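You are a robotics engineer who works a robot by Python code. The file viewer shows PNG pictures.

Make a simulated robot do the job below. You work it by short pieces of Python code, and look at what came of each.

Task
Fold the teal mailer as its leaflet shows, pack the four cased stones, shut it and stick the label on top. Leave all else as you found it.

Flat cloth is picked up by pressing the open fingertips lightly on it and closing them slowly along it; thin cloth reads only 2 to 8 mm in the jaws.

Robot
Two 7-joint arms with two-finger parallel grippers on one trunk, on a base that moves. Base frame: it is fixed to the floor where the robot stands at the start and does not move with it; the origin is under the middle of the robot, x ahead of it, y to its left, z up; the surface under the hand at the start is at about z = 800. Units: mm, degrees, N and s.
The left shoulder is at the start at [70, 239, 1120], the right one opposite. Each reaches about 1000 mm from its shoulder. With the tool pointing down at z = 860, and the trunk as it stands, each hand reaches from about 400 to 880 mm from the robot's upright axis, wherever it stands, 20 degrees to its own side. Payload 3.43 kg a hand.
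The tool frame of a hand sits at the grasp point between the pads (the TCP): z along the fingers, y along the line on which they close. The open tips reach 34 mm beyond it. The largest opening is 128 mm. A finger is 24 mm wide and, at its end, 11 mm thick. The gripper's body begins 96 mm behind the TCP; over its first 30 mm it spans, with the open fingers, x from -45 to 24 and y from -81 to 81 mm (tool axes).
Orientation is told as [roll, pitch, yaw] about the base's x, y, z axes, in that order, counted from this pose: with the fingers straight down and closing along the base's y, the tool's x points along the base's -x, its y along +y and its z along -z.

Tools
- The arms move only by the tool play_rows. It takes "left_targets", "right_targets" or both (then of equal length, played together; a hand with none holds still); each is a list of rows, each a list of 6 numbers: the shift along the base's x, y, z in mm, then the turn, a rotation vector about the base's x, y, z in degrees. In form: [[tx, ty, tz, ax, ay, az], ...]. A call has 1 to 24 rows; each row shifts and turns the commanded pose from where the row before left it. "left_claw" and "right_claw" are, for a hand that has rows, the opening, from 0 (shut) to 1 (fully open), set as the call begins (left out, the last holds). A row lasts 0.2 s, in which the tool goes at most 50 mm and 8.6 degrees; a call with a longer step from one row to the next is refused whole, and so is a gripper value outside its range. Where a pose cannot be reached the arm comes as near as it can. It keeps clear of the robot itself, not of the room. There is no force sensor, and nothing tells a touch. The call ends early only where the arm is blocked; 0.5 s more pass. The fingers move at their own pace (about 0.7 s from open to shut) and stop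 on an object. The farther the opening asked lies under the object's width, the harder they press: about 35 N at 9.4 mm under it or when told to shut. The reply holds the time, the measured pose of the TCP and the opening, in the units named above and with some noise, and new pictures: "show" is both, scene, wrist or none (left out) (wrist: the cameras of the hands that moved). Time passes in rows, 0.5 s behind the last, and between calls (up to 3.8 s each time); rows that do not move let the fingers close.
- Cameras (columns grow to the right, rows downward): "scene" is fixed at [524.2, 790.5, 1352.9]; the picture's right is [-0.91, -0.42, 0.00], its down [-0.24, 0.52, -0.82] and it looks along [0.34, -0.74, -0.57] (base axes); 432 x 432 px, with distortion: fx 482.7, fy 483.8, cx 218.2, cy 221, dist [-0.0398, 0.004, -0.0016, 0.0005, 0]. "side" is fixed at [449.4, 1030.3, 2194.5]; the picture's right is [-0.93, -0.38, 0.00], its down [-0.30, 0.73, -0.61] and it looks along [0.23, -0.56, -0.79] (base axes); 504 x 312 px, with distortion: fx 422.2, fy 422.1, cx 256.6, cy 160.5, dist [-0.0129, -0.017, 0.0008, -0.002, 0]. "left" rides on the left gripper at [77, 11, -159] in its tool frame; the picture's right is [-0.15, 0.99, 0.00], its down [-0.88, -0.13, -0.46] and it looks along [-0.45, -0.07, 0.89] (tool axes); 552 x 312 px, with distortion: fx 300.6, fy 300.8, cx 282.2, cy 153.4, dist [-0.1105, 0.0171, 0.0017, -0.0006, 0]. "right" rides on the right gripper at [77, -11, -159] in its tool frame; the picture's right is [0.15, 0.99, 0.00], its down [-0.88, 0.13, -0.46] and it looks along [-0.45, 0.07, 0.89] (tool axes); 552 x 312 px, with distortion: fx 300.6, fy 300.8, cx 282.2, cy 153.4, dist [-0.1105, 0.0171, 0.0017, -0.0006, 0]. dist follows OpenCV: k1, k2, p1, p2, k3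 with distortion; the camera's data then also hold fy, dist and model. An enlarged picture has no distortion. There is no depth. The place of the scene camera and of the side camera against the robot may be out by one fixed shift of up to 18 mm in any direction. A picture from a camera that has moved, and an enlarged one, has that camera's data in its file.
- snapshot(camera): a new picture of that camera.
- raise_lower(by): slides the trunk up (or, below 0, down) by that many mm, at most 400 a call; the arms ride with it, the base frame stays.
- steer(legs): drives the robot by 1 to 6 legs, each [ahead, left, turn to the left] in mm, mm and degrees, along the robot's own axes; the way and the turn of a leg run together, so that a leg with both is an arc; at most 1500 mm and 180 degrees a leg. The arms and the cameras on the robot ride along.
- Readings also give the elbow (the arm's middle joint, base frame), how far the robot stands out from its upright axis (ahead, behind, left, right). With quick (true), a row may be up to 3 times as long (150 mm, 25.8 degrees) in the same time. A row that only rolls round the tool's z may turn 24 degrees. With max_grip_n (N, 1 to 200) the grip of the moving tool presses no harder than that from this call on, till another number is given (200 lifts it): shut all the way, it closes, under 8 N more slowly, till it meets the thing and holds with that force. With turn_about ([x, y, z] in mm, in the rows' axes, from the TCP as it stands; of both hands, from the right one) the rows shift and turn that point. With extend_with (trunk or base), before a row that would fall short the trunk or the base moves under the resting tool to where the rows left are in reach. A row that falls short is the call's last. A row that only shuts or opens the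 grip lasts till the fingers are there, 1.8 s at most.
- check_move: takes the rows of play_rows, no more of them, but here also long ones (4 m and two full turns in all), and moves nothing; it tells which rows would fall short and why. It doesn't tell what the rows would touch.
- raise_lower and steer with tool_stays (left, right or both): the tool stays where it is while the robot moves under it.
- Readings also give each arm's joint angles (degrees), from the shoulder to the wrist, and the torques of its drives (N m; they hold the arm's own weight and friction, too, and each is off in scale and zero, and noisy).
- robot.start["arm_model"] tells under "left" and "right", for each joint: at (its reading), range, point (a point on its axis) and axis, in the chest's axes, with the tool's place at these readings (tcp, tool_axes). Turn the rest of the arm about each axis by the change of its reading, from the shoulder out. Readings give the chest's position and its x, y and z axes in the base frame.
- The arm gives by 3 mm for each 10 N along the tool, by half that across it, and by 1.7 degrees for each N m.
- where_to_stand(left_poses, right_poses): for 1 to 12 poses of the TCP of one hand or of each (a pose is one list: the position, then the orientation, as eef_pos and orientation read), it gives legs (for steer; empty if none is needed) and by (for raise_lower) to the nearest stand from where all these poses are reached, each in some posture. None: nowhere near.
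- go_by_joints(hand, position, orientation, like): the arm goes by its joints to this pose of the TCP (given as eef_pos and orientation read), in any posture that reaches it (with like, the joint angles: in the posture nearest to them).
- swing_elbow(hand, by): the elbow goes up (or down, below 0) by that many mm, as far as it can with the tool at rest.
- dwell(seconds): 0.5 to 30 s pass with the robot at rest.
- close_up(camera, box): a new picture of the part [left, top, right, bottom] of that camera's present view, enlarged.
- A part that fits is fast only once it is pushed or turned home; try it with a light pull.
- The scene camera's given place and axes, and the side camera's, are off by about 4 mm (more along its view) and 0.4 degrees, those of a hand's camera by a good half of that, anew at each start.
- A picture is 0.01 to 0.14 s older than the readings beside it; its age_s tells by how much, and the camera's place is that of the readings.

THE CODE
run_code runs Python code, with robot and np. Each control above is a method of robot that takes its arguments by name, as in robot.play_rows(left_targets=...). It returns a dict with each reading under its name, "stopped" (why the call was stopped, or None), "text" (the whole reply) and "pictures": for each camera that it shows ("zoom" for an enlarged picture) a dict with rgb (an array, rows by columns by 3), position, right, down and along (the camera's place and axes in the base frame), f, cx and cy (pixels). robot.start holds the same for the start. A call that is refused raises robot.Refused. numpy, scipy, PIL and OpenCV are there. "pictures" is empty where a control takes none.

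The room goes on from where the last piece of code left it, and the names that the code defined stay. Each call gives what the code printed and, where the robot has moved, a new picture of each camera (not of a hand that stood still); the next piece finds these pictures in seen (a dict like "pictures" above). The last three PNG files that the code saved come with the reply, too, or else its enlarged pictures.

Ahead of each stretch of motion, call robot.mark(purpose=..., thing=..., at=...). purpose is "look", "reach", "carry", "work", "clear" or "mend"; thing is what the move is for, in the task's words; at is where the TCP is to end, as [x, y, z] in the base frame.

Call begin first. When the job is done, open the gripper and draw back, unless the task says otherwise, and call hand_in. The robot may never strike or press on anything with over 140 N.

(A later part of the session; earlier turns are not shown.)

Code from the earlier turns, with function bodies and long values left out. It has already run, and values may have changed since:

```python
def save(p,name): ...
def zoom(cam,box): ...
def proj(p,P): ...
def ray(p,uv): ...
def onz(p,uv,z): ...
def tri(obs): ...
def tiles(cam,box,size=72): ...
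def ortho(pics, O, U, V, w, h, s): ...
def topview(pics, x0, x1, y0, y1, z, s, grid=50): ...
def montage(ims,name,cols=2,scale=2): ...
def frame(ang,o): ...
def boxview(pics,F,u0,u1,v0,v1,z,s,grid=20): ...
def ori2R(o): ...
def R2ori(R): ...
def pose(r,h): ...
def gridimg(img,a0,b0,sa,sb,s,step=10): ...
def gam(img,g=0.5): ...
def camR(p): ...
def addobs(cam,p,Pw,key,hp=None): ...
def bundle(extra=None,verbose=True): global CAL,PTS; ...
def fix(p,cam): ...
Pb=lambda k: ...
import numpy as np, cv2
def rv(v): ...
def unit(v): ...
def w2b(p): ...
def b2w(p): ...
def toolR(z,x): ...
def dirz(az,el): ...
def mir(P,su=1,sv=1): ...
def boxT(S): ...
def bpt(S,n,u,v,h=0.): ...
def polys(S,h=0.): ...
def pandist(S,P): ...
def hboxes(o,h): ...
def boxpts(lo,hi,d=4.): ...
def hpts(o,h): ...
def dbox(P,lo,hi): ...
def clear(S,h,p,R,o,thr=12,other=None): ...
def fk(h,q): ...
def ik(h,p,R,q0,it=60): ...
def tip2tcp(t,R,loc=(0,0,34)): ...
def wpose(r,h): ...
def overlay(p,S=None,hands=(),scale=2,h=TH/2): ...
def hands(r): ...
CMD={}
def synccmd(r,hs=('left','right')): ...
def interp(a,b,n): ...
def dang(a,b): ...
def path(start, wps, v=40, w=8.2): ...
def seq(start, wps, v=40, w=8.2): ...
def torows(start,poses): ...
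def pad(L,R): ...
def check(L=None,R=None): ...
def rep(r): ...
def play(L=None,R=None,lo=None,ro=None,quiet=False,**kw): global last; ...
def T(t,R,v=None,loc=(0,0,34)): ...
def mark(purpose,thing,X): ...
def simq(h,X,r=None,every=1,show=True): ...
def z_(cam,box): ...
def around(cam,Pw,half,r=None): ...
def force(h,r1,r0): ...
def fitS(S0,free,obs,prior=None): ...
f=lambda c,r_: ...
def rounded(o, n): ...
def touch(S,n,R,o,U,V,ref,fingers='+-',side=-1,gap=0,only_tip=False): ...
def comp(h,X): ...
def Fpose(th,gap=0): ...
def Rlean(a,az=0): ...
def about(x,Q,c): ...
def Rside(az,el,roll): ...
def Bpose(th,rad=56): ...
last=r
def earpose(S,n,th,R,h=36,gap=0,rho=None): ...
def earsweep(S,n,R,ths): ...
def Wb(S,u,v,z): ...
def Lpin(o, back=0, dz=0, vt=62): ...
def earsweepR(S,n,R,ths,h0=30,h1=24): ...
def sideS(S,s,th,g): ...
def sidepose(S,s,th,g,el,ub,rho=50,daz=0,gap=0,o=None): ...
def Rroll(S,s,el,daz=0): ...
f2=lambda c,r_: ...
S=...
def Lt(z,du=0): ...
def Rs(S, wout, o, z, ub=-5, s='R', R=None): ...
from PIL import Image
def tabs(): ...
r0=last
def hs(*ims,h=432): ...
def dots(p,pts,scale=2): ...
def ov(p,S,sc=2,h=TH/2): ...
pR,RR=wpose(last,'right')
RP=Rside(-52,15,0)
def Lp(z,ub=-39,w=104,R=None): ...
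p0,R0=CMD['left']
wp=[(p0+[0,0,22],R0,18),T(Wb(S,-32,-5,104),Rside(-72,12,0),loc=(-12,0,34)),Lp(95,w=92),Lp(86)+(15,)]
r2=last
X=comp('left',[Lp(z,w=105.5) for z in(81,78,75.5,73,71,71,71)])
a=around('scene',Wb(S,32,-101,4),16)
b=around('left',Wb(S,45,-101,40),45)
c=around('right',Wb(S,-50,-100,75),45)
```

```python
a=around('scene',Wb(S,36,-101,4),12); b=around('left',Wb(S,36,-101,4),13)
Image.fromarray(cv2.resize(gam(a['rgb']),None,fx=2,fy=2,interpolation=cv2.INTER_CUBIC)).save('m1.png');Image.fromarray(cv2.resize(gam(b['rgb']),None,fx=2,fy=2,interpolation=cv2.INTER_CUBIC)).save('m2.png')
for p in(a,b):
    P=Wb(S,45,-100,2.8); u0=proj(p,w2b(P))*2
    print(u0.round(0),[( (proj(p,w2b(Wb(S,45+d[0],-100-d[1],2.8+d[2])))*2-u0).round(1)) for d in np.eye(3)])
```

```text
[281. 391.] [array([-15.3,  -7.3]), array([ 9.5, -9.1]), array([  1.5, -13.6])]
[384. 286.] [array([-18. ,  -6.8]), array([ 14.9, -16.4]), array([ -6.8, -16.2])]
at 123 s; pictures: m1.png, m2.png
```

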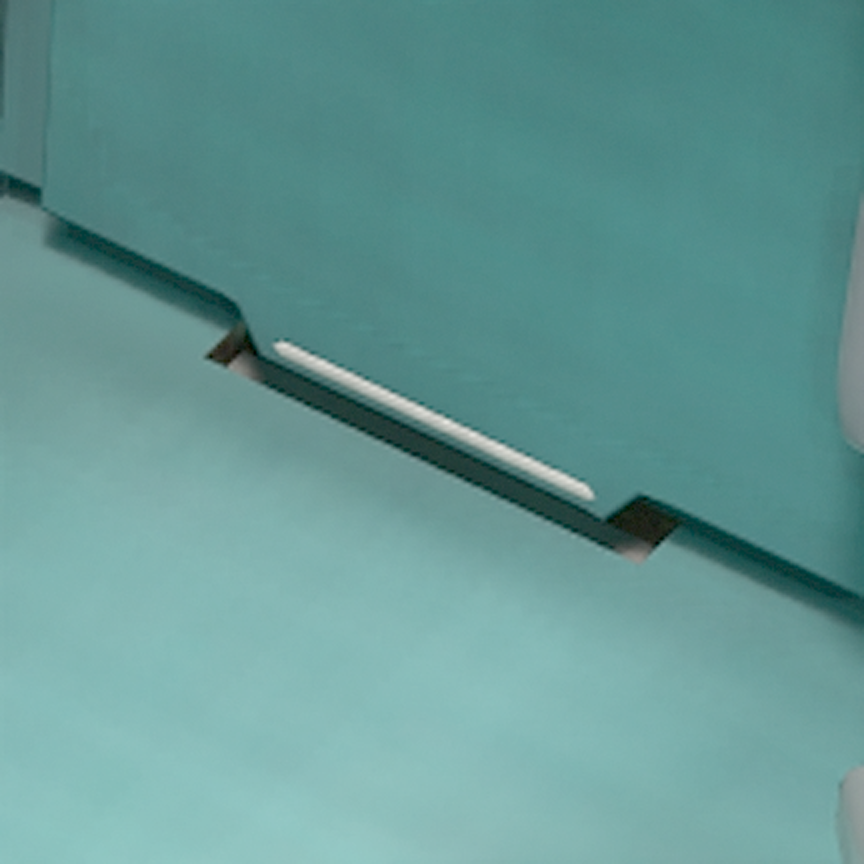

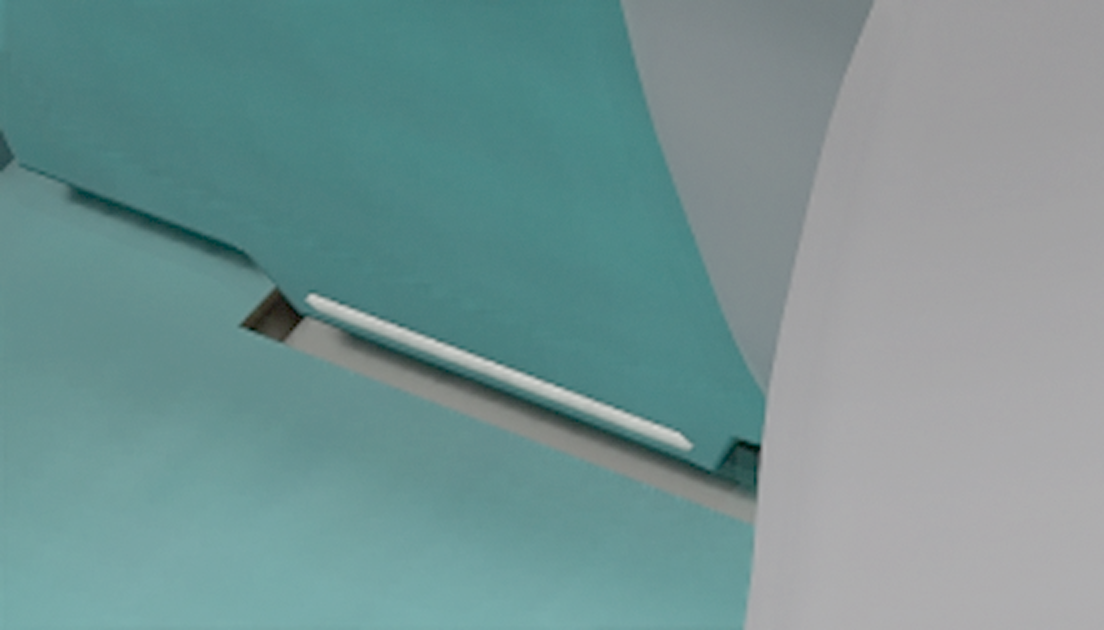

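```python
X=comp('left',[Lp(z,w=104) for z in(69,67,65,64,64,64)])
mark('work','top of the right inner wall',X)
play(L=X)
print(force('right',last,r0),force('left',last,r2))
a=around('scene',Wb(S,36,-101,4),12); b=around('left',Wb(S,45,-101,40),45); c=around('right',Wb(S,-50,-100,75),45)
Image.fromarray(cv2.resize(gam(a['rgb']),None,fx=2,fy=2)).save('m1.png');Image.fromarray(hs(gam(b['rgb']),gam(c['rgb']))).save('m2.png')
```

```text
left tip [-142.7  -84.9   88.6] err [-2.9  0.8 11.6] rot [-1.5 -2.   0. ] open 0.0 q [90, 28, -124, 128, -26, -52, -68] elb [-258.  416.  309.]
right tip [-109.6  -78.8   24.8] err [0.4 1.7 7.5] rot [0.2 0.1 0.1] open 8.5 q [100, 23, -110, 96, -82, 74, -115] elb [-246. -375.  386.]
t 124.0 stopped None chest [-719.    2.  322.]
[ -1.3   0.8 -11.9] [  1.5   0.6 -26.1]
at 124 s; pictures: scene, side, m1.png, m2.png
```

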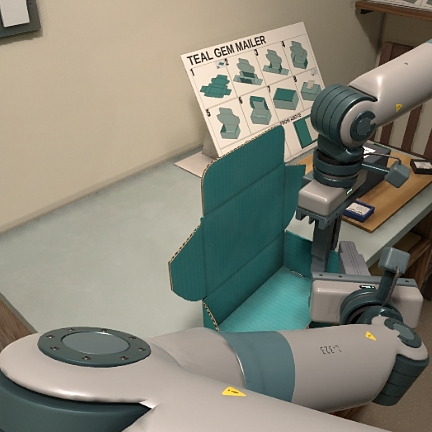

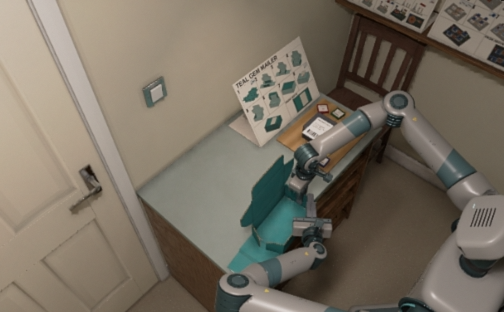

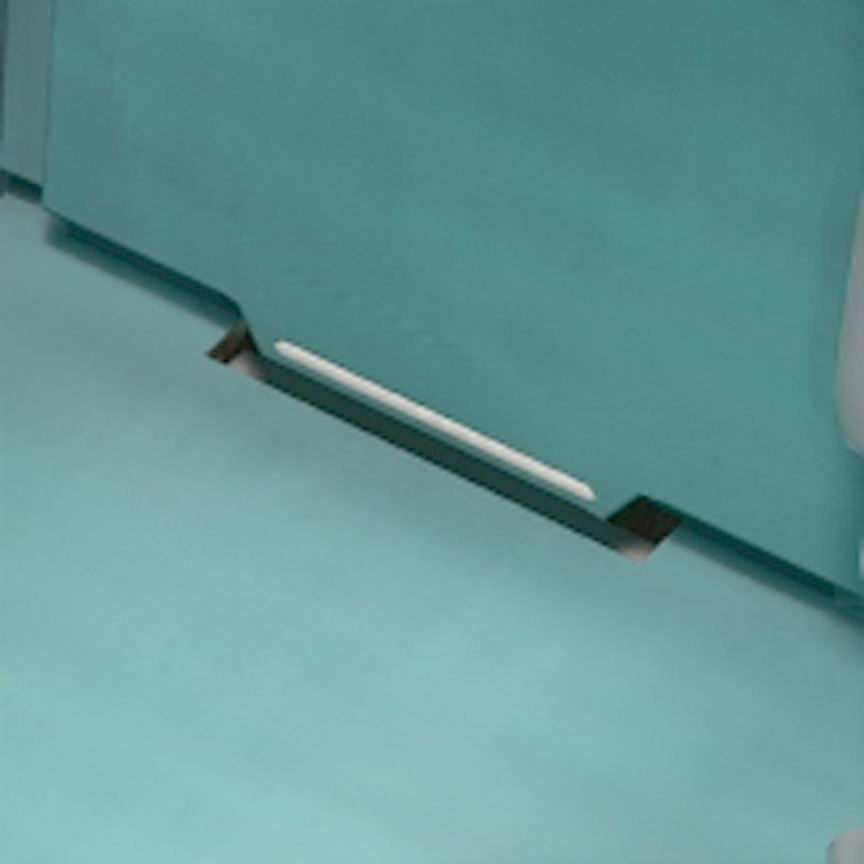

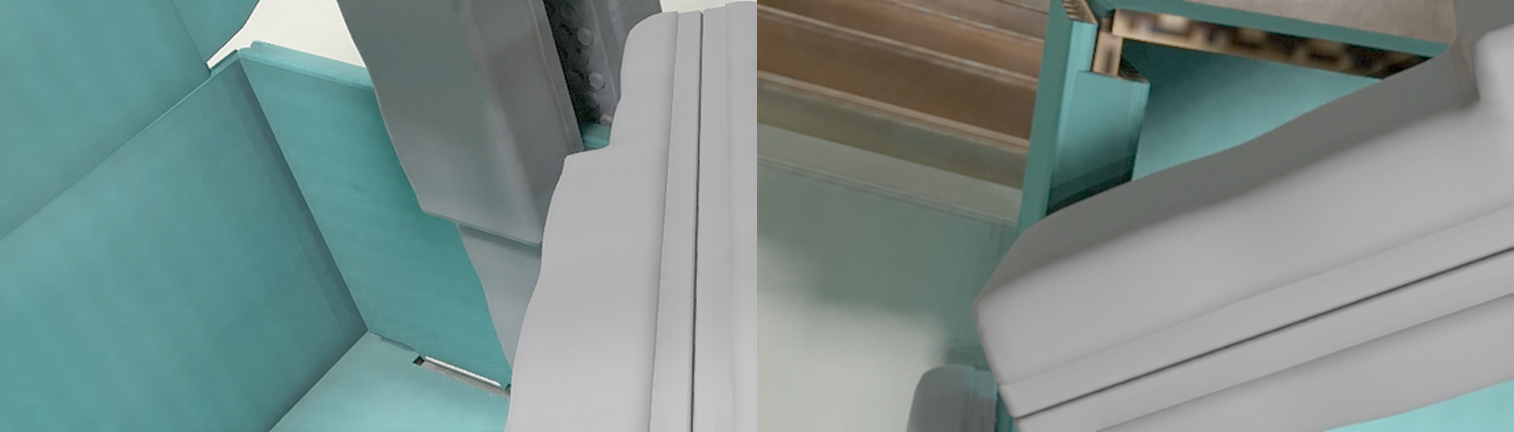

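```python
X=[CMD['right']]*4
mark('work','right inner wall of the mailer',X)
play(R=X,max_grip_n=4)
print(force('right',last,r0),force('left',last,r2))
a=around('scene',Wb(S,36,-101,4),12); b=around('left',Wb(S,45,-101,40),45); c=around('right',Wb(S,-50,-100,75),45)
Image.fromarray(cv2.resize(gam(a['rgb']),None,fx=2,fy=2)).save('m1.png');Image.fromarray(hs(gam(b['rgb']),gam(c['rgb']))).save('m2.png')
```

```text
left tip [-142.7  -84.9   88.5] err [-2.9  0.8 11.5] rot [-1.5 -2.   0. ] open 0.0 q [90, 28, -124, 128, -26, -52, -68] elb [-258.  415.  305.]
right tip [-109.6  -78.8   24.8] err [0.4 1.7 7.5] rot [0.2 0.1 0.1] open 8.5 q [100, 23, -110, 96, -82, 74, -115] elb [-246. -375.  386.]
t 124.9 stopped None chest [-719.    2.  322.]
[ -1.3   1.  -11.7] [  2.7  -0.1 -26.5]
at 125 s; pictures: scene, side, m1.png, m2.png
```

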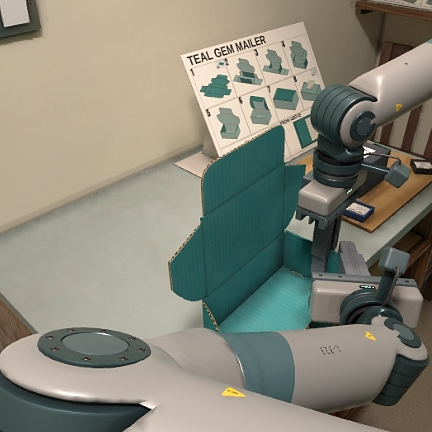

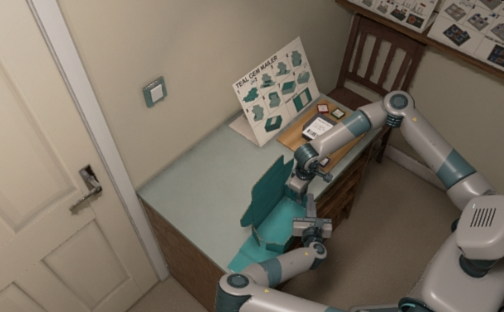

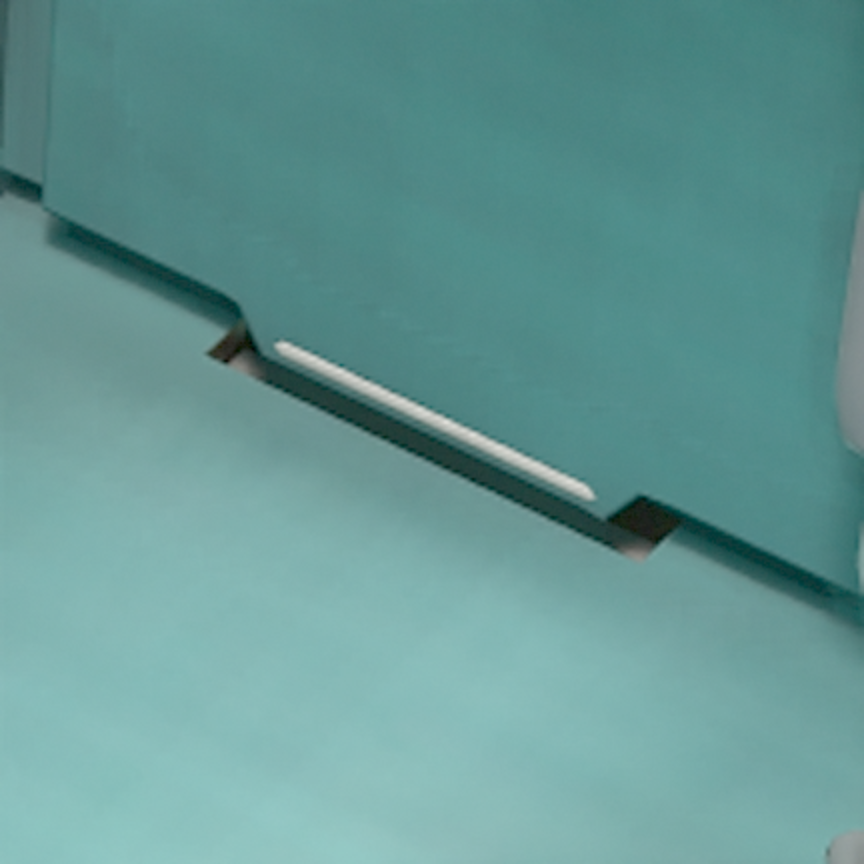

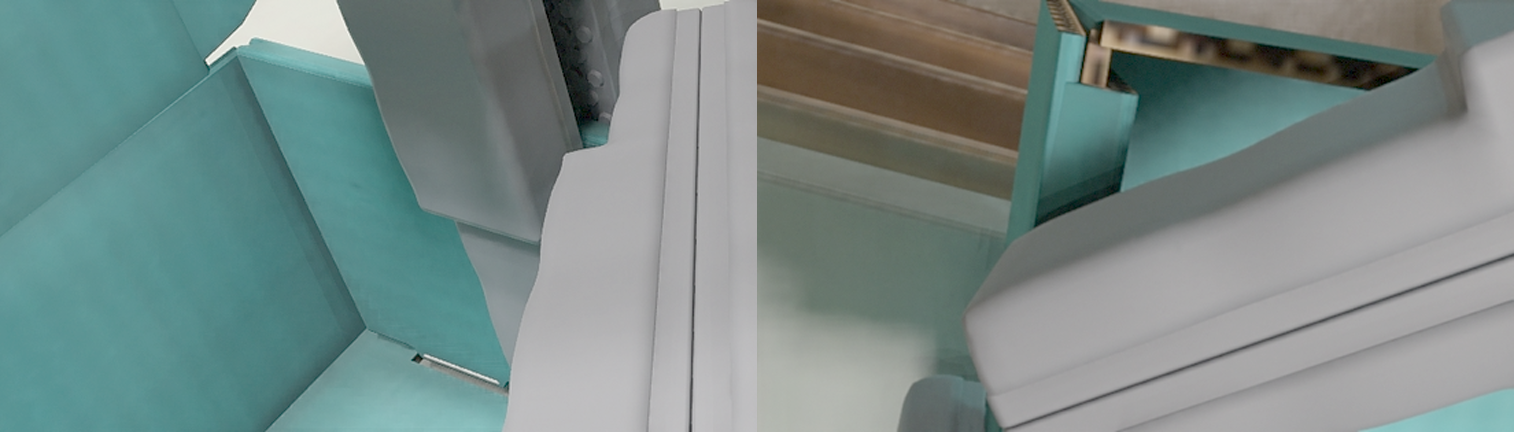

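```python
X=comp('right',[Rs(S,112,13,24)]*3)
mark('work','right inner wall of the mailer',X)
play(R=X,ro=13)
print(force('right',last,r0),force('left',last,r2))
a=around('scene',Wb(S,36,-101,4),12); b=around('left',Wb(S,45,-101,40),45); c=around('right',Wb(S,-50,-100,75),45)
Image.fromarray(cv2.resize(gam(a['rgb']),None,fx=2,fy=2)).save('m1.png');Image.fromarray(hs(gam(b['rgb']),gam(c['rgb']))).save('m2.png')
```

```text
left tip [-141.2  -86.1   89.6] err [-1.5 -0.5 12.7] rot [-1.5 -1.8  0.2] open 0.0 q [90, 28, -124, 128, -26, -52, -68] elb [-258.  415.  305.]
right tip [-110.8  -78.7   24.6] err [-0.9  1.9  1.8] rot [ 0.1 -0.1  0.1] open 13.8 q [100, 23, -110, 97, -82, 74, -114] elb [-247. -376.  385.]
t 125.7 stopped None chest [-717.    2.  323.]
[-0.6  0.3  2.8] [  2.8  -0.1 -25. ]
at 126 s; pictures: scene, right, side, m1.png, m2.png
```

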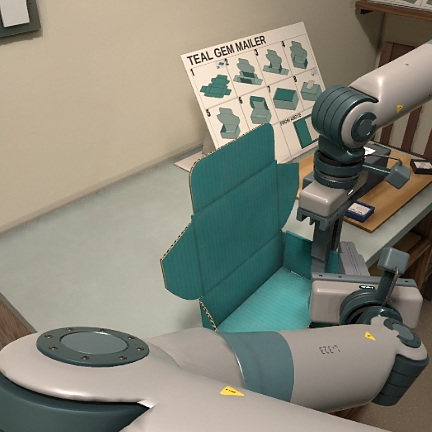

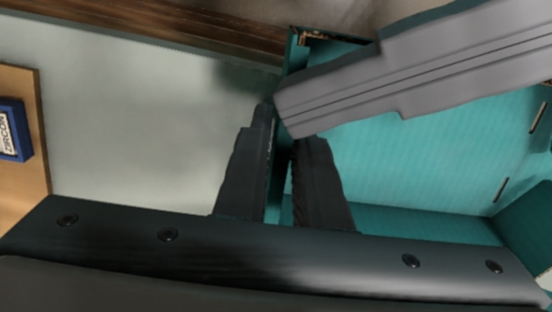

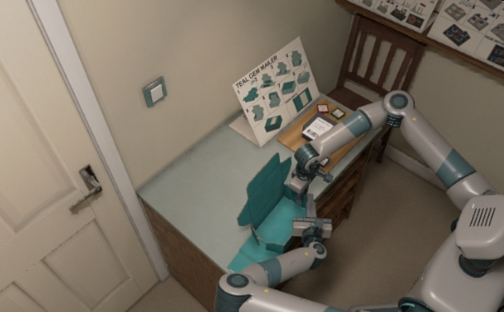

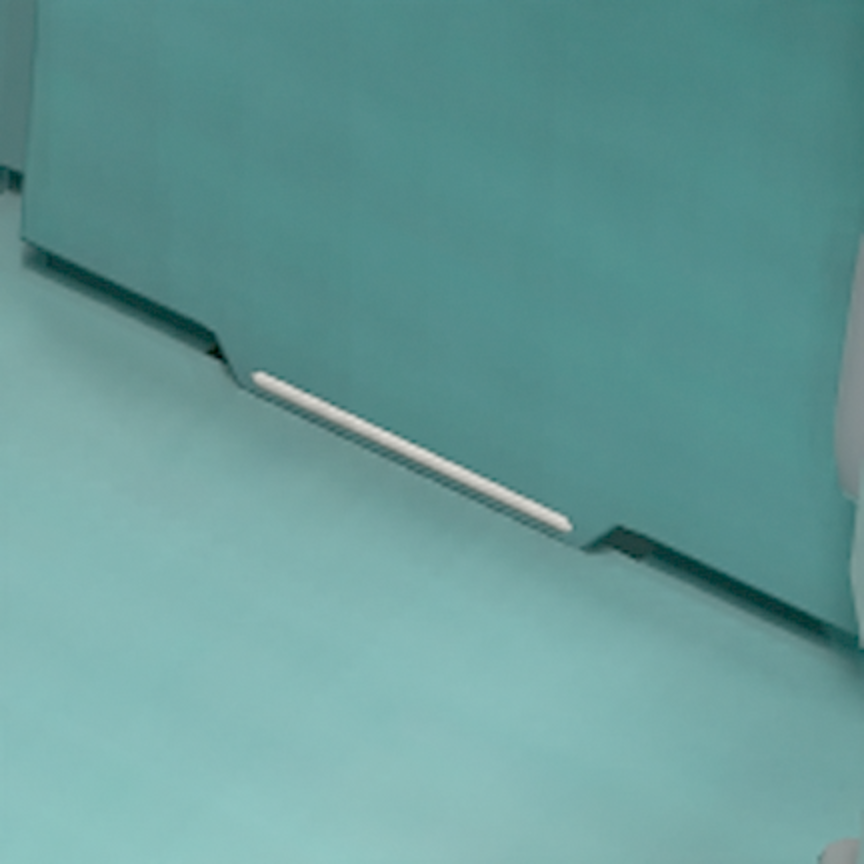

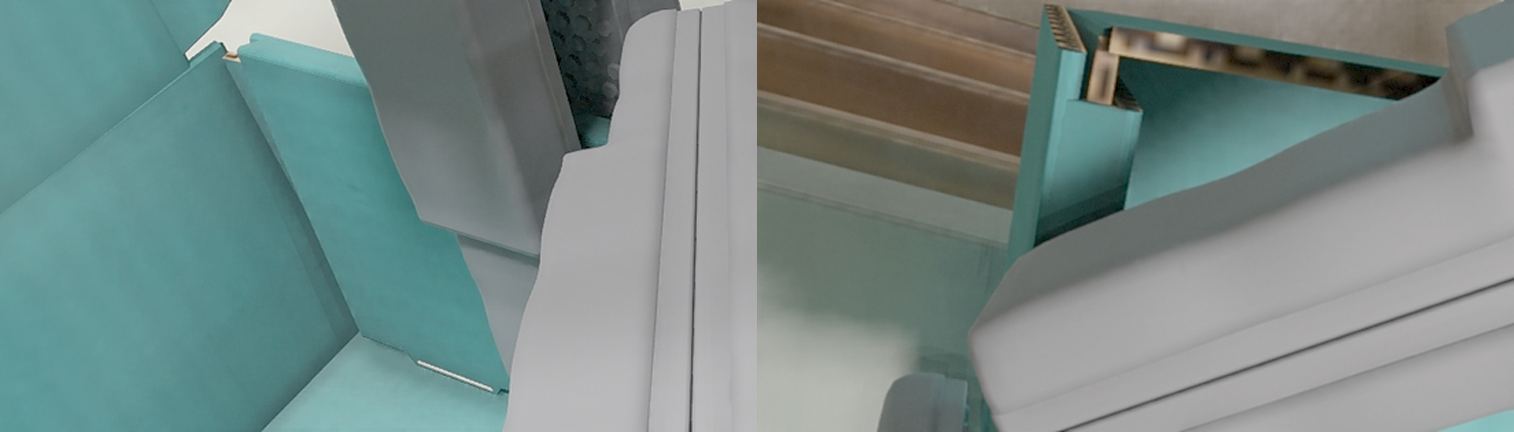

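```python
X=comp('right',[Rs(S,110.5,9,z) for z in(23,22,21,20,20,20,20)])
mark('work','right inner wall of the mailer',X)
play(R=X,L=comp('left',[Lp(z,w=104) for z in(62,61)]),ro=0,max_grip_n=12)
print(force('right',last,r0),force('left',last,r2))
a=around('scene',Wb(S,36,-101,4),12); b=around('left',Wb(S,45,-101,40),45); c=around('right',Wb(S,-50,-100,75),45)
Image.fromarray(cv2.resize(gam(a['rgb']),None,fx=2,fy=2)).save('m1.png');Image.fromarray(hs(gam(b['rgb']),gam(c['rgb']))).save('m2.png')
```

```text
left tip [-141.5  -86.2   89.6] err [-1.8 -0.4 15.4] rot [-1.7 -2.2  0. ] open 0.0 q [90, 28, -123, 128, -27, -52, -68] elb [-260.  416.  303.]
right tip [-110.9  -78.    25. ] err [-1.1  2.9  6.2] rot [ 0.4 -0.2  0. ] open 9.6 q [100, 23, -109, 97, -82, 73, -114] elb [-245. -377.  386.]
t 127.2 stopped None chest [-717.    2.  323.]
[-0.  -0.1 -6.6] [  3.3  -1.5 -30. ]
at 127 s; pictures: scene, right, side, m1.png, m2.png
```

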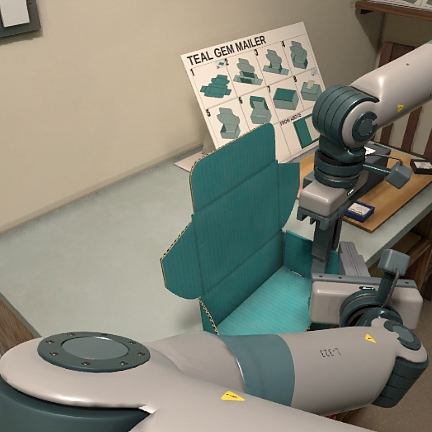

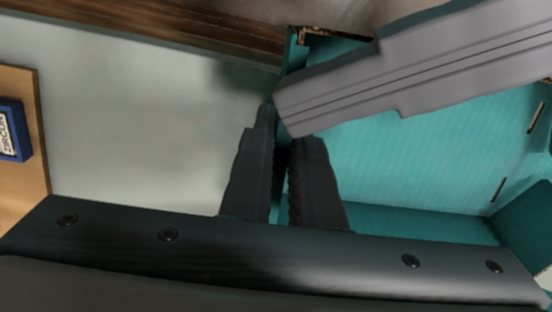

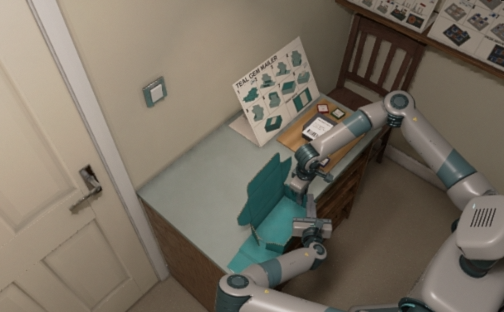

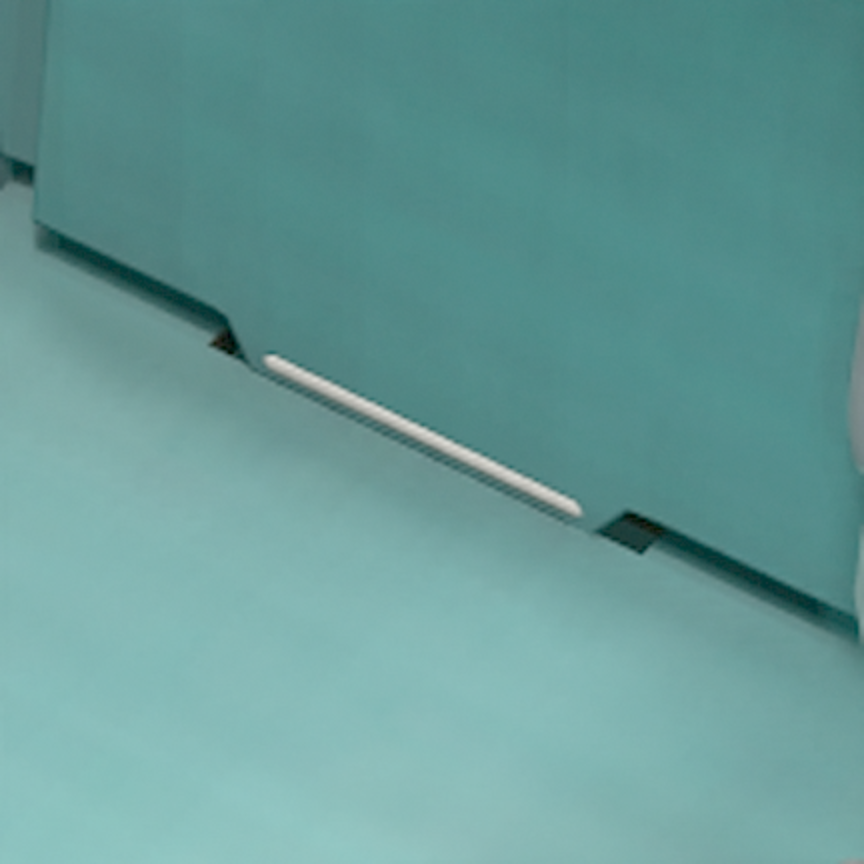

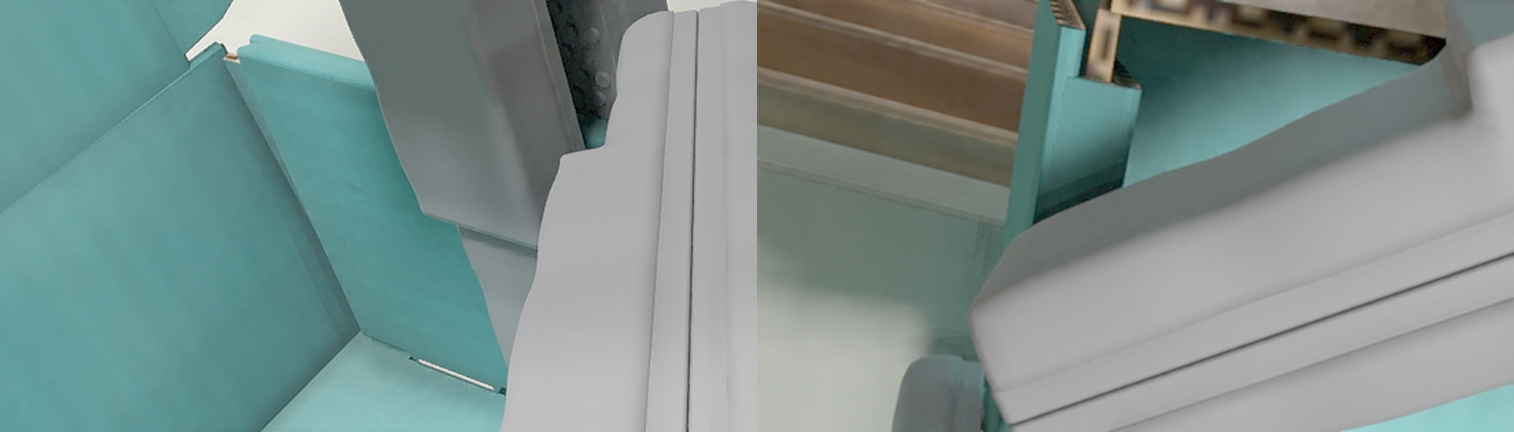

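```python
X=[CMD['right']]*5
mark('work','right inner wall of the mailer',X)
play(R=X,ro=0,max_grip_n=25)
print(force('right',last,r0),force('left',last,r2))
a=around('scene',Wb(S,36,-101,4),12); b=around('left',Wb(S,45,-101,40),45); c=around('right',Wb(S,-50,-100,75),45)
Image.fromarray(cv2.resize(gam(a['rgb']),None,fx=2,fy=2)).save('m1.png');Image.fromarray(hs(gam(b['rgb']),gam(c['rgb']))).save('m2.png')
```

```text
left tip [-141.1  -86.2   89.5] err [-1.4 -0.5 15.3] rot [-1.7 -2.2  0.1] open 0.0 q [90, 28, -123, 128, -27, -52, -68] elb [-260.  416.  303.]
right tip [-110.6  -78.6   24.8] err [-0.7  2.5  6. ] rot [-0.  -0.   0.1] open 8.8 q [100, 23, -110, 97, -82, 74, -114] elb [-247. -376.  388.]
t 128.6 stopped None chest [-717.    2.  323.]
[ 0.3  0.7 -6.5] [  4.1  -3.  -30.5]
at 129 s; pictures: scene, side, m1.png, m2.png
```

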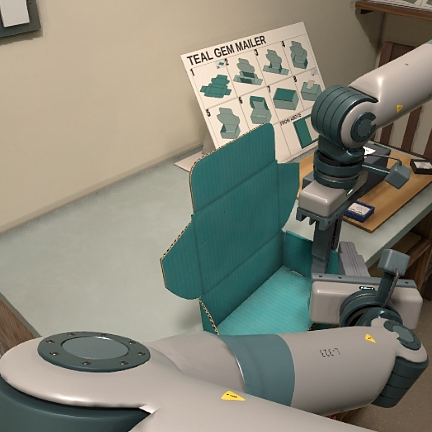

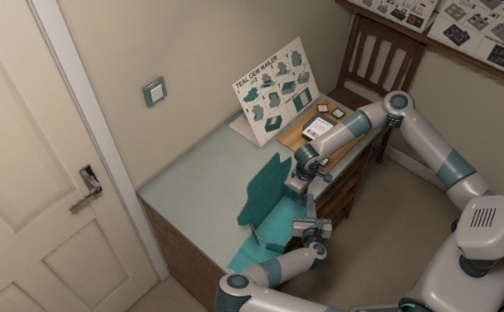

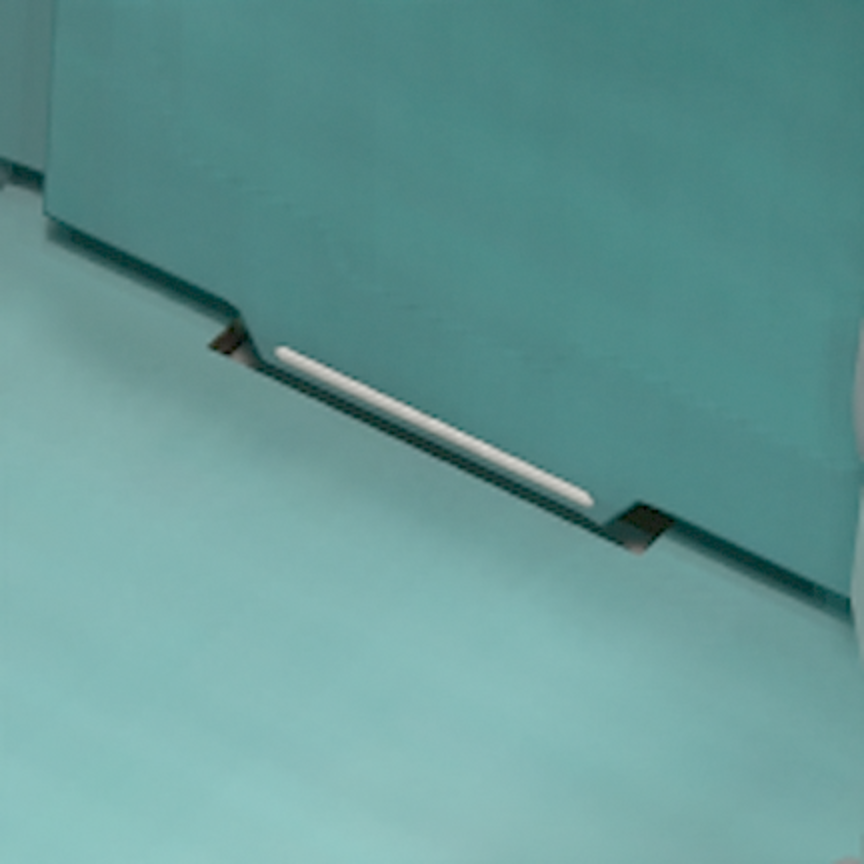

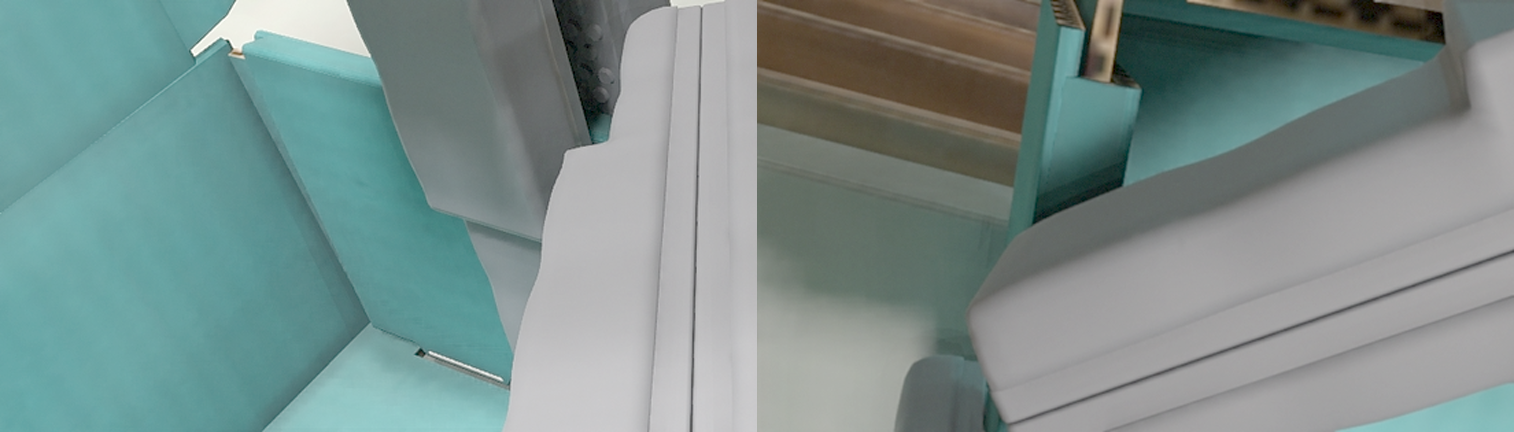

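```python
X=comp('right',[Rs(S,112,12.5,z) for z in(21,22,23,23)])
mark('work','right inner wall of the mailer',X)
play(R=X,ro=12.5)
print(force('right',last,r0),force('left',last,r2))
def look3():
    global a,b,c
    a=around('scene',Wb(S,36,-101,4),12); b=around('left',Wb(S,45,-101,40),45); c=around('right',Wb(S,-55,-100,75),55)
    Image.fromarray(cv2.resize(gam(a['rgb']),None,fx=2,fy=2)).save('m1.png');Image.fromarray(hs(gam(b['rgb']),gam(c['rgb']))).save('m2.png')
look3()
```

```text
left tip [-141.3  -84.4   87.3] err [-1.6  1.3 13.2] rot [-1.7 -2.1  0. ] open 0.0 q [90, 28, -123, 128, -27, -52, -68] elb [-260.  416.  303.]
right tip [-109.3  -80.7   23. ] err [0.6 0.1 1.2] rot [-0.  -0.   0.1] open 12.9 q [100, 23, -110, 97, -82, 74, -114] elb [-248. -378.  388.]
t 129.4 stopped None chest [-717.    1.  323.]
[-1.1  1.7  2.4] [  2.2   0.2 -27.5]
at 129 s; pictures: scene, right, side, m1.png, m2.png
```

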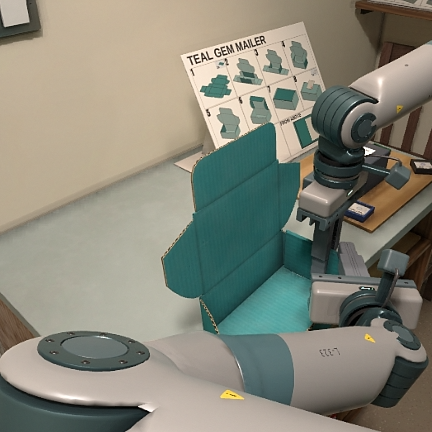

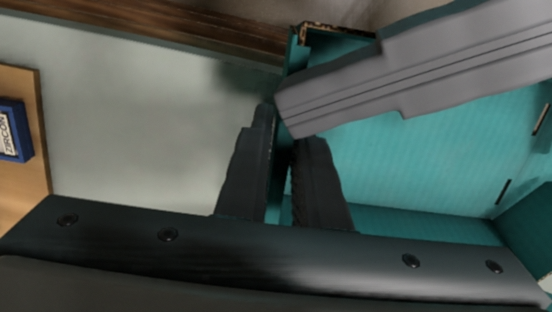

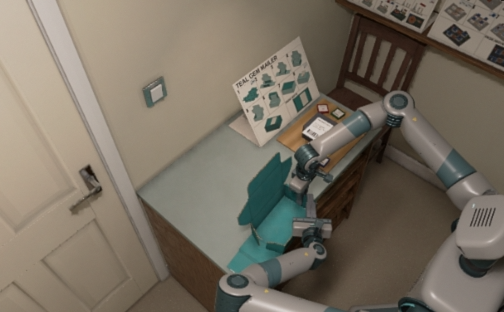

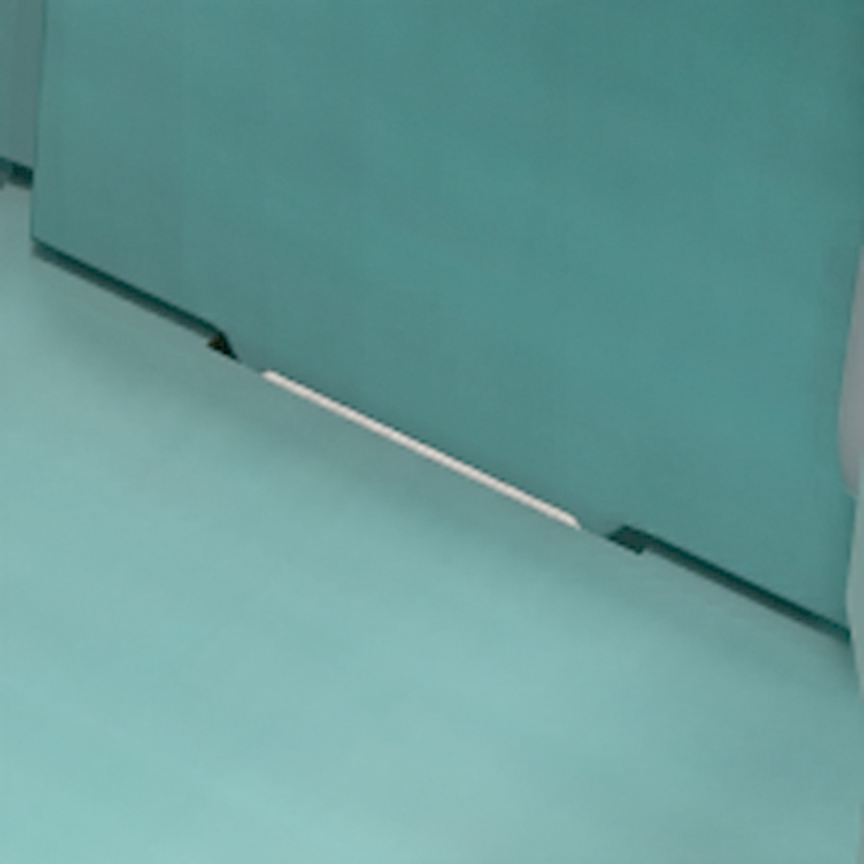

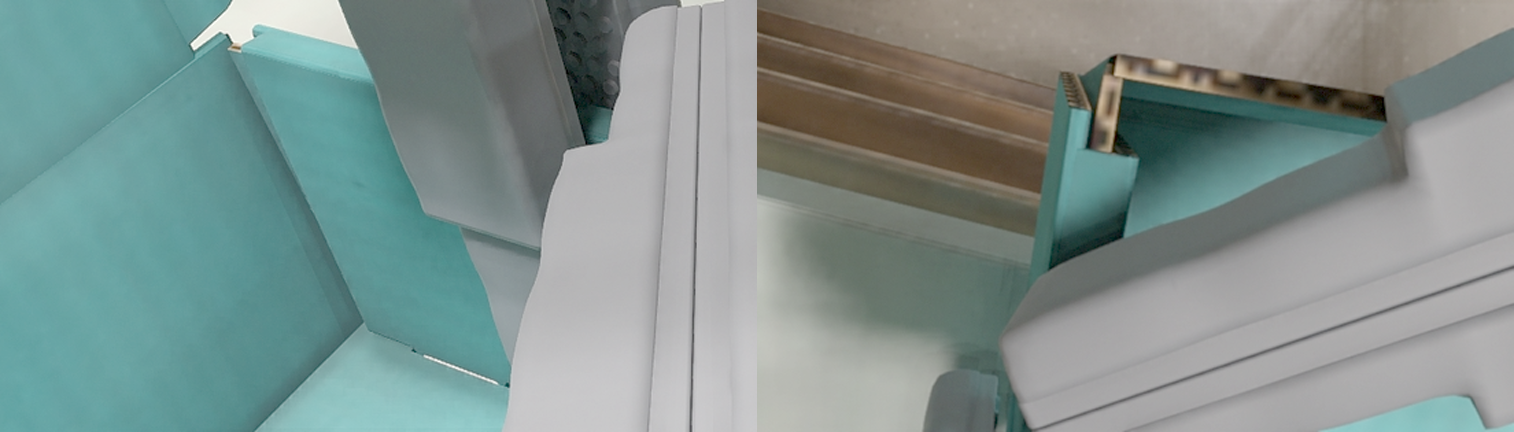

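```python
X=comp('left',[Lp(z,w=104) for z in(68,76,88,96)])
mark('clear','top of the right inner wall',X)
play(L=X+[X[-1]]*2)
look3()
```

```text
left tip [-141.5  -85.7  108.3] err [-1.5 -0.2  0.6] rot [-0.1 -0.2  0.1] open 0.0 q [95, 27, -124, 130, -20, -52, -68] elb [-255.  415.  343.]
right tip [-109.9  -80.    22. ] err [0.1 0.9 0.2] rot [-0.   0.1  0.1] open 12.9 q [100, 23, -110, 97, -82, 74, -114] elb [-246. -377.  384.]
t 131.2 stopped None chest [-715.    0.  323.]
at 131 s; pictures: scene, left, side, m1.png, m2.png
```

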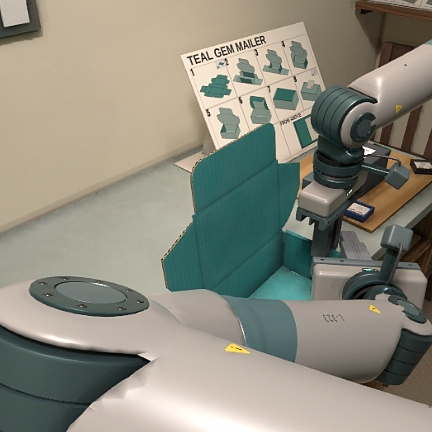

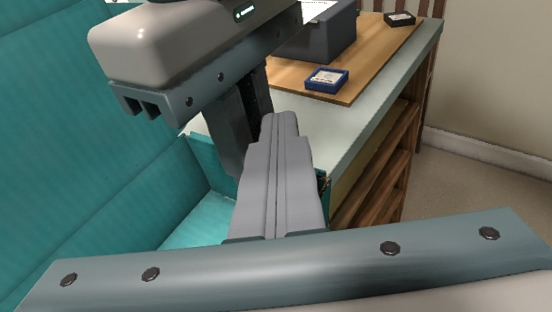

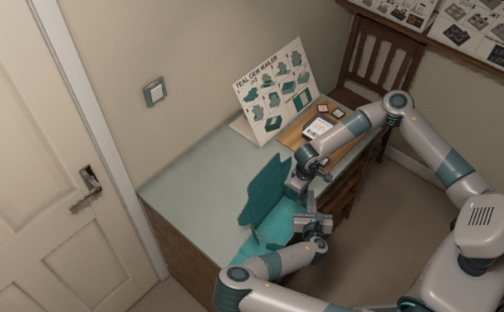

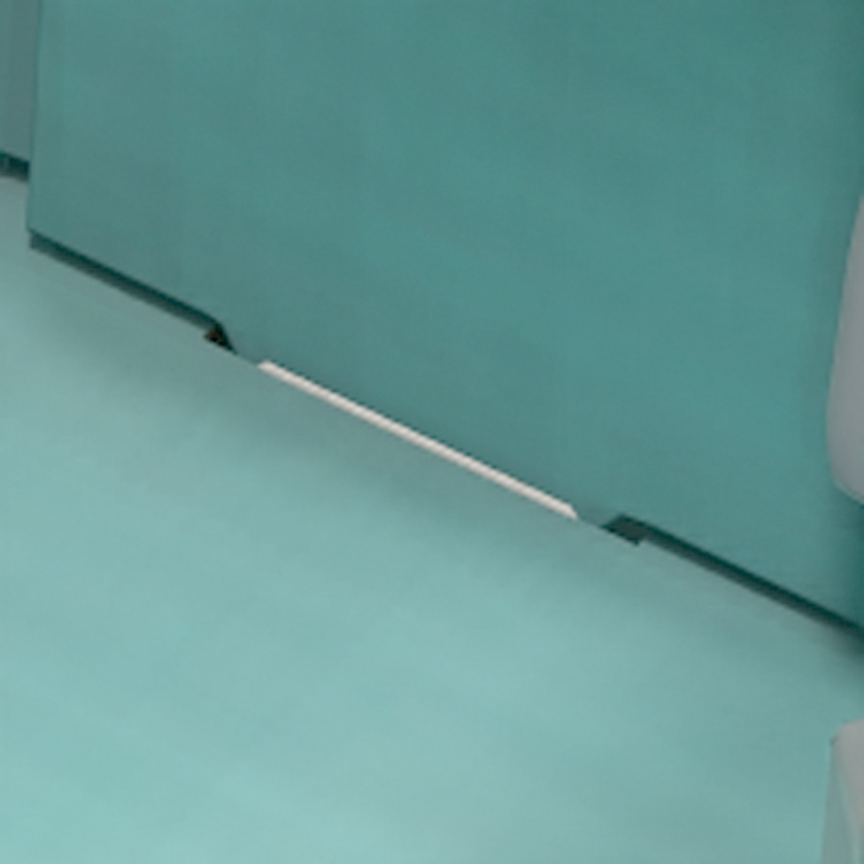

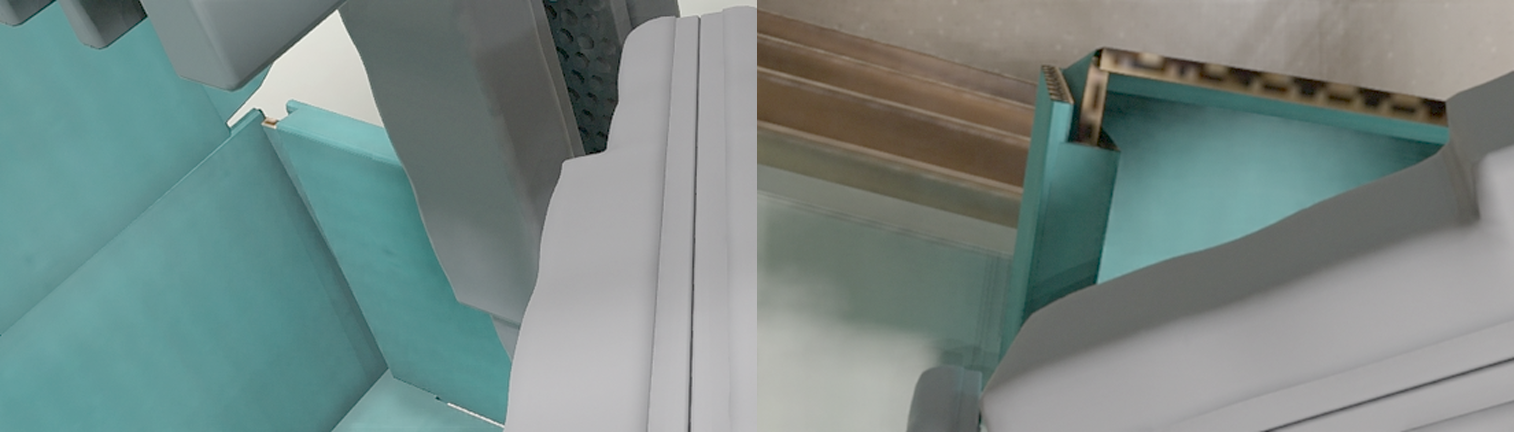

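```python
a=around('scene',Wb(S,62,-105,72),12); b=around('left',Wb(S,62,-105,72),14)
S2=dict(S,oR=89.3,sR=90,iR=90,B=83.5,F=82)
Image.fromarray(hs(cv2.resize(gam(a['rgb']),None,fx=2,fy=2),cv2.resize(gam(b['rgb']),None,fx=2,fy=2),h=630)).save('m1.png')
for p in(a,b):
    sc=630/p['rgb'].shape[0]
    P=Wb(S,64,-105,77); u0=proj(p,w2b(P))*sc
    print(u0.round(0),[( (proj(p,w2b(Wb(S,64+d[0],-105-d[1],77+d[2])))*sc-u0).round(1)) for d in np.eye(3)])
pr=z_('right',[0,0,552,312]); Image.fromarray(ov(pr,S2)).save('m2.png')
ps=z_('scene',[140,110,370,340]); Image.fromarray(ov(ps,S2)).save('m3.png')
```

```text
[297. 252.] [array([-11.5,  -5. ]), array([ 7.2, -6.2]), array([  1.1, -10.9])]
[482. 216.] [array([-16.8,  -5. ]), array([ 16.1, -14. ]), array([ -8.3, -18.6])]
at 131 s; pictures: m1.png, m2.png, m3.png
```

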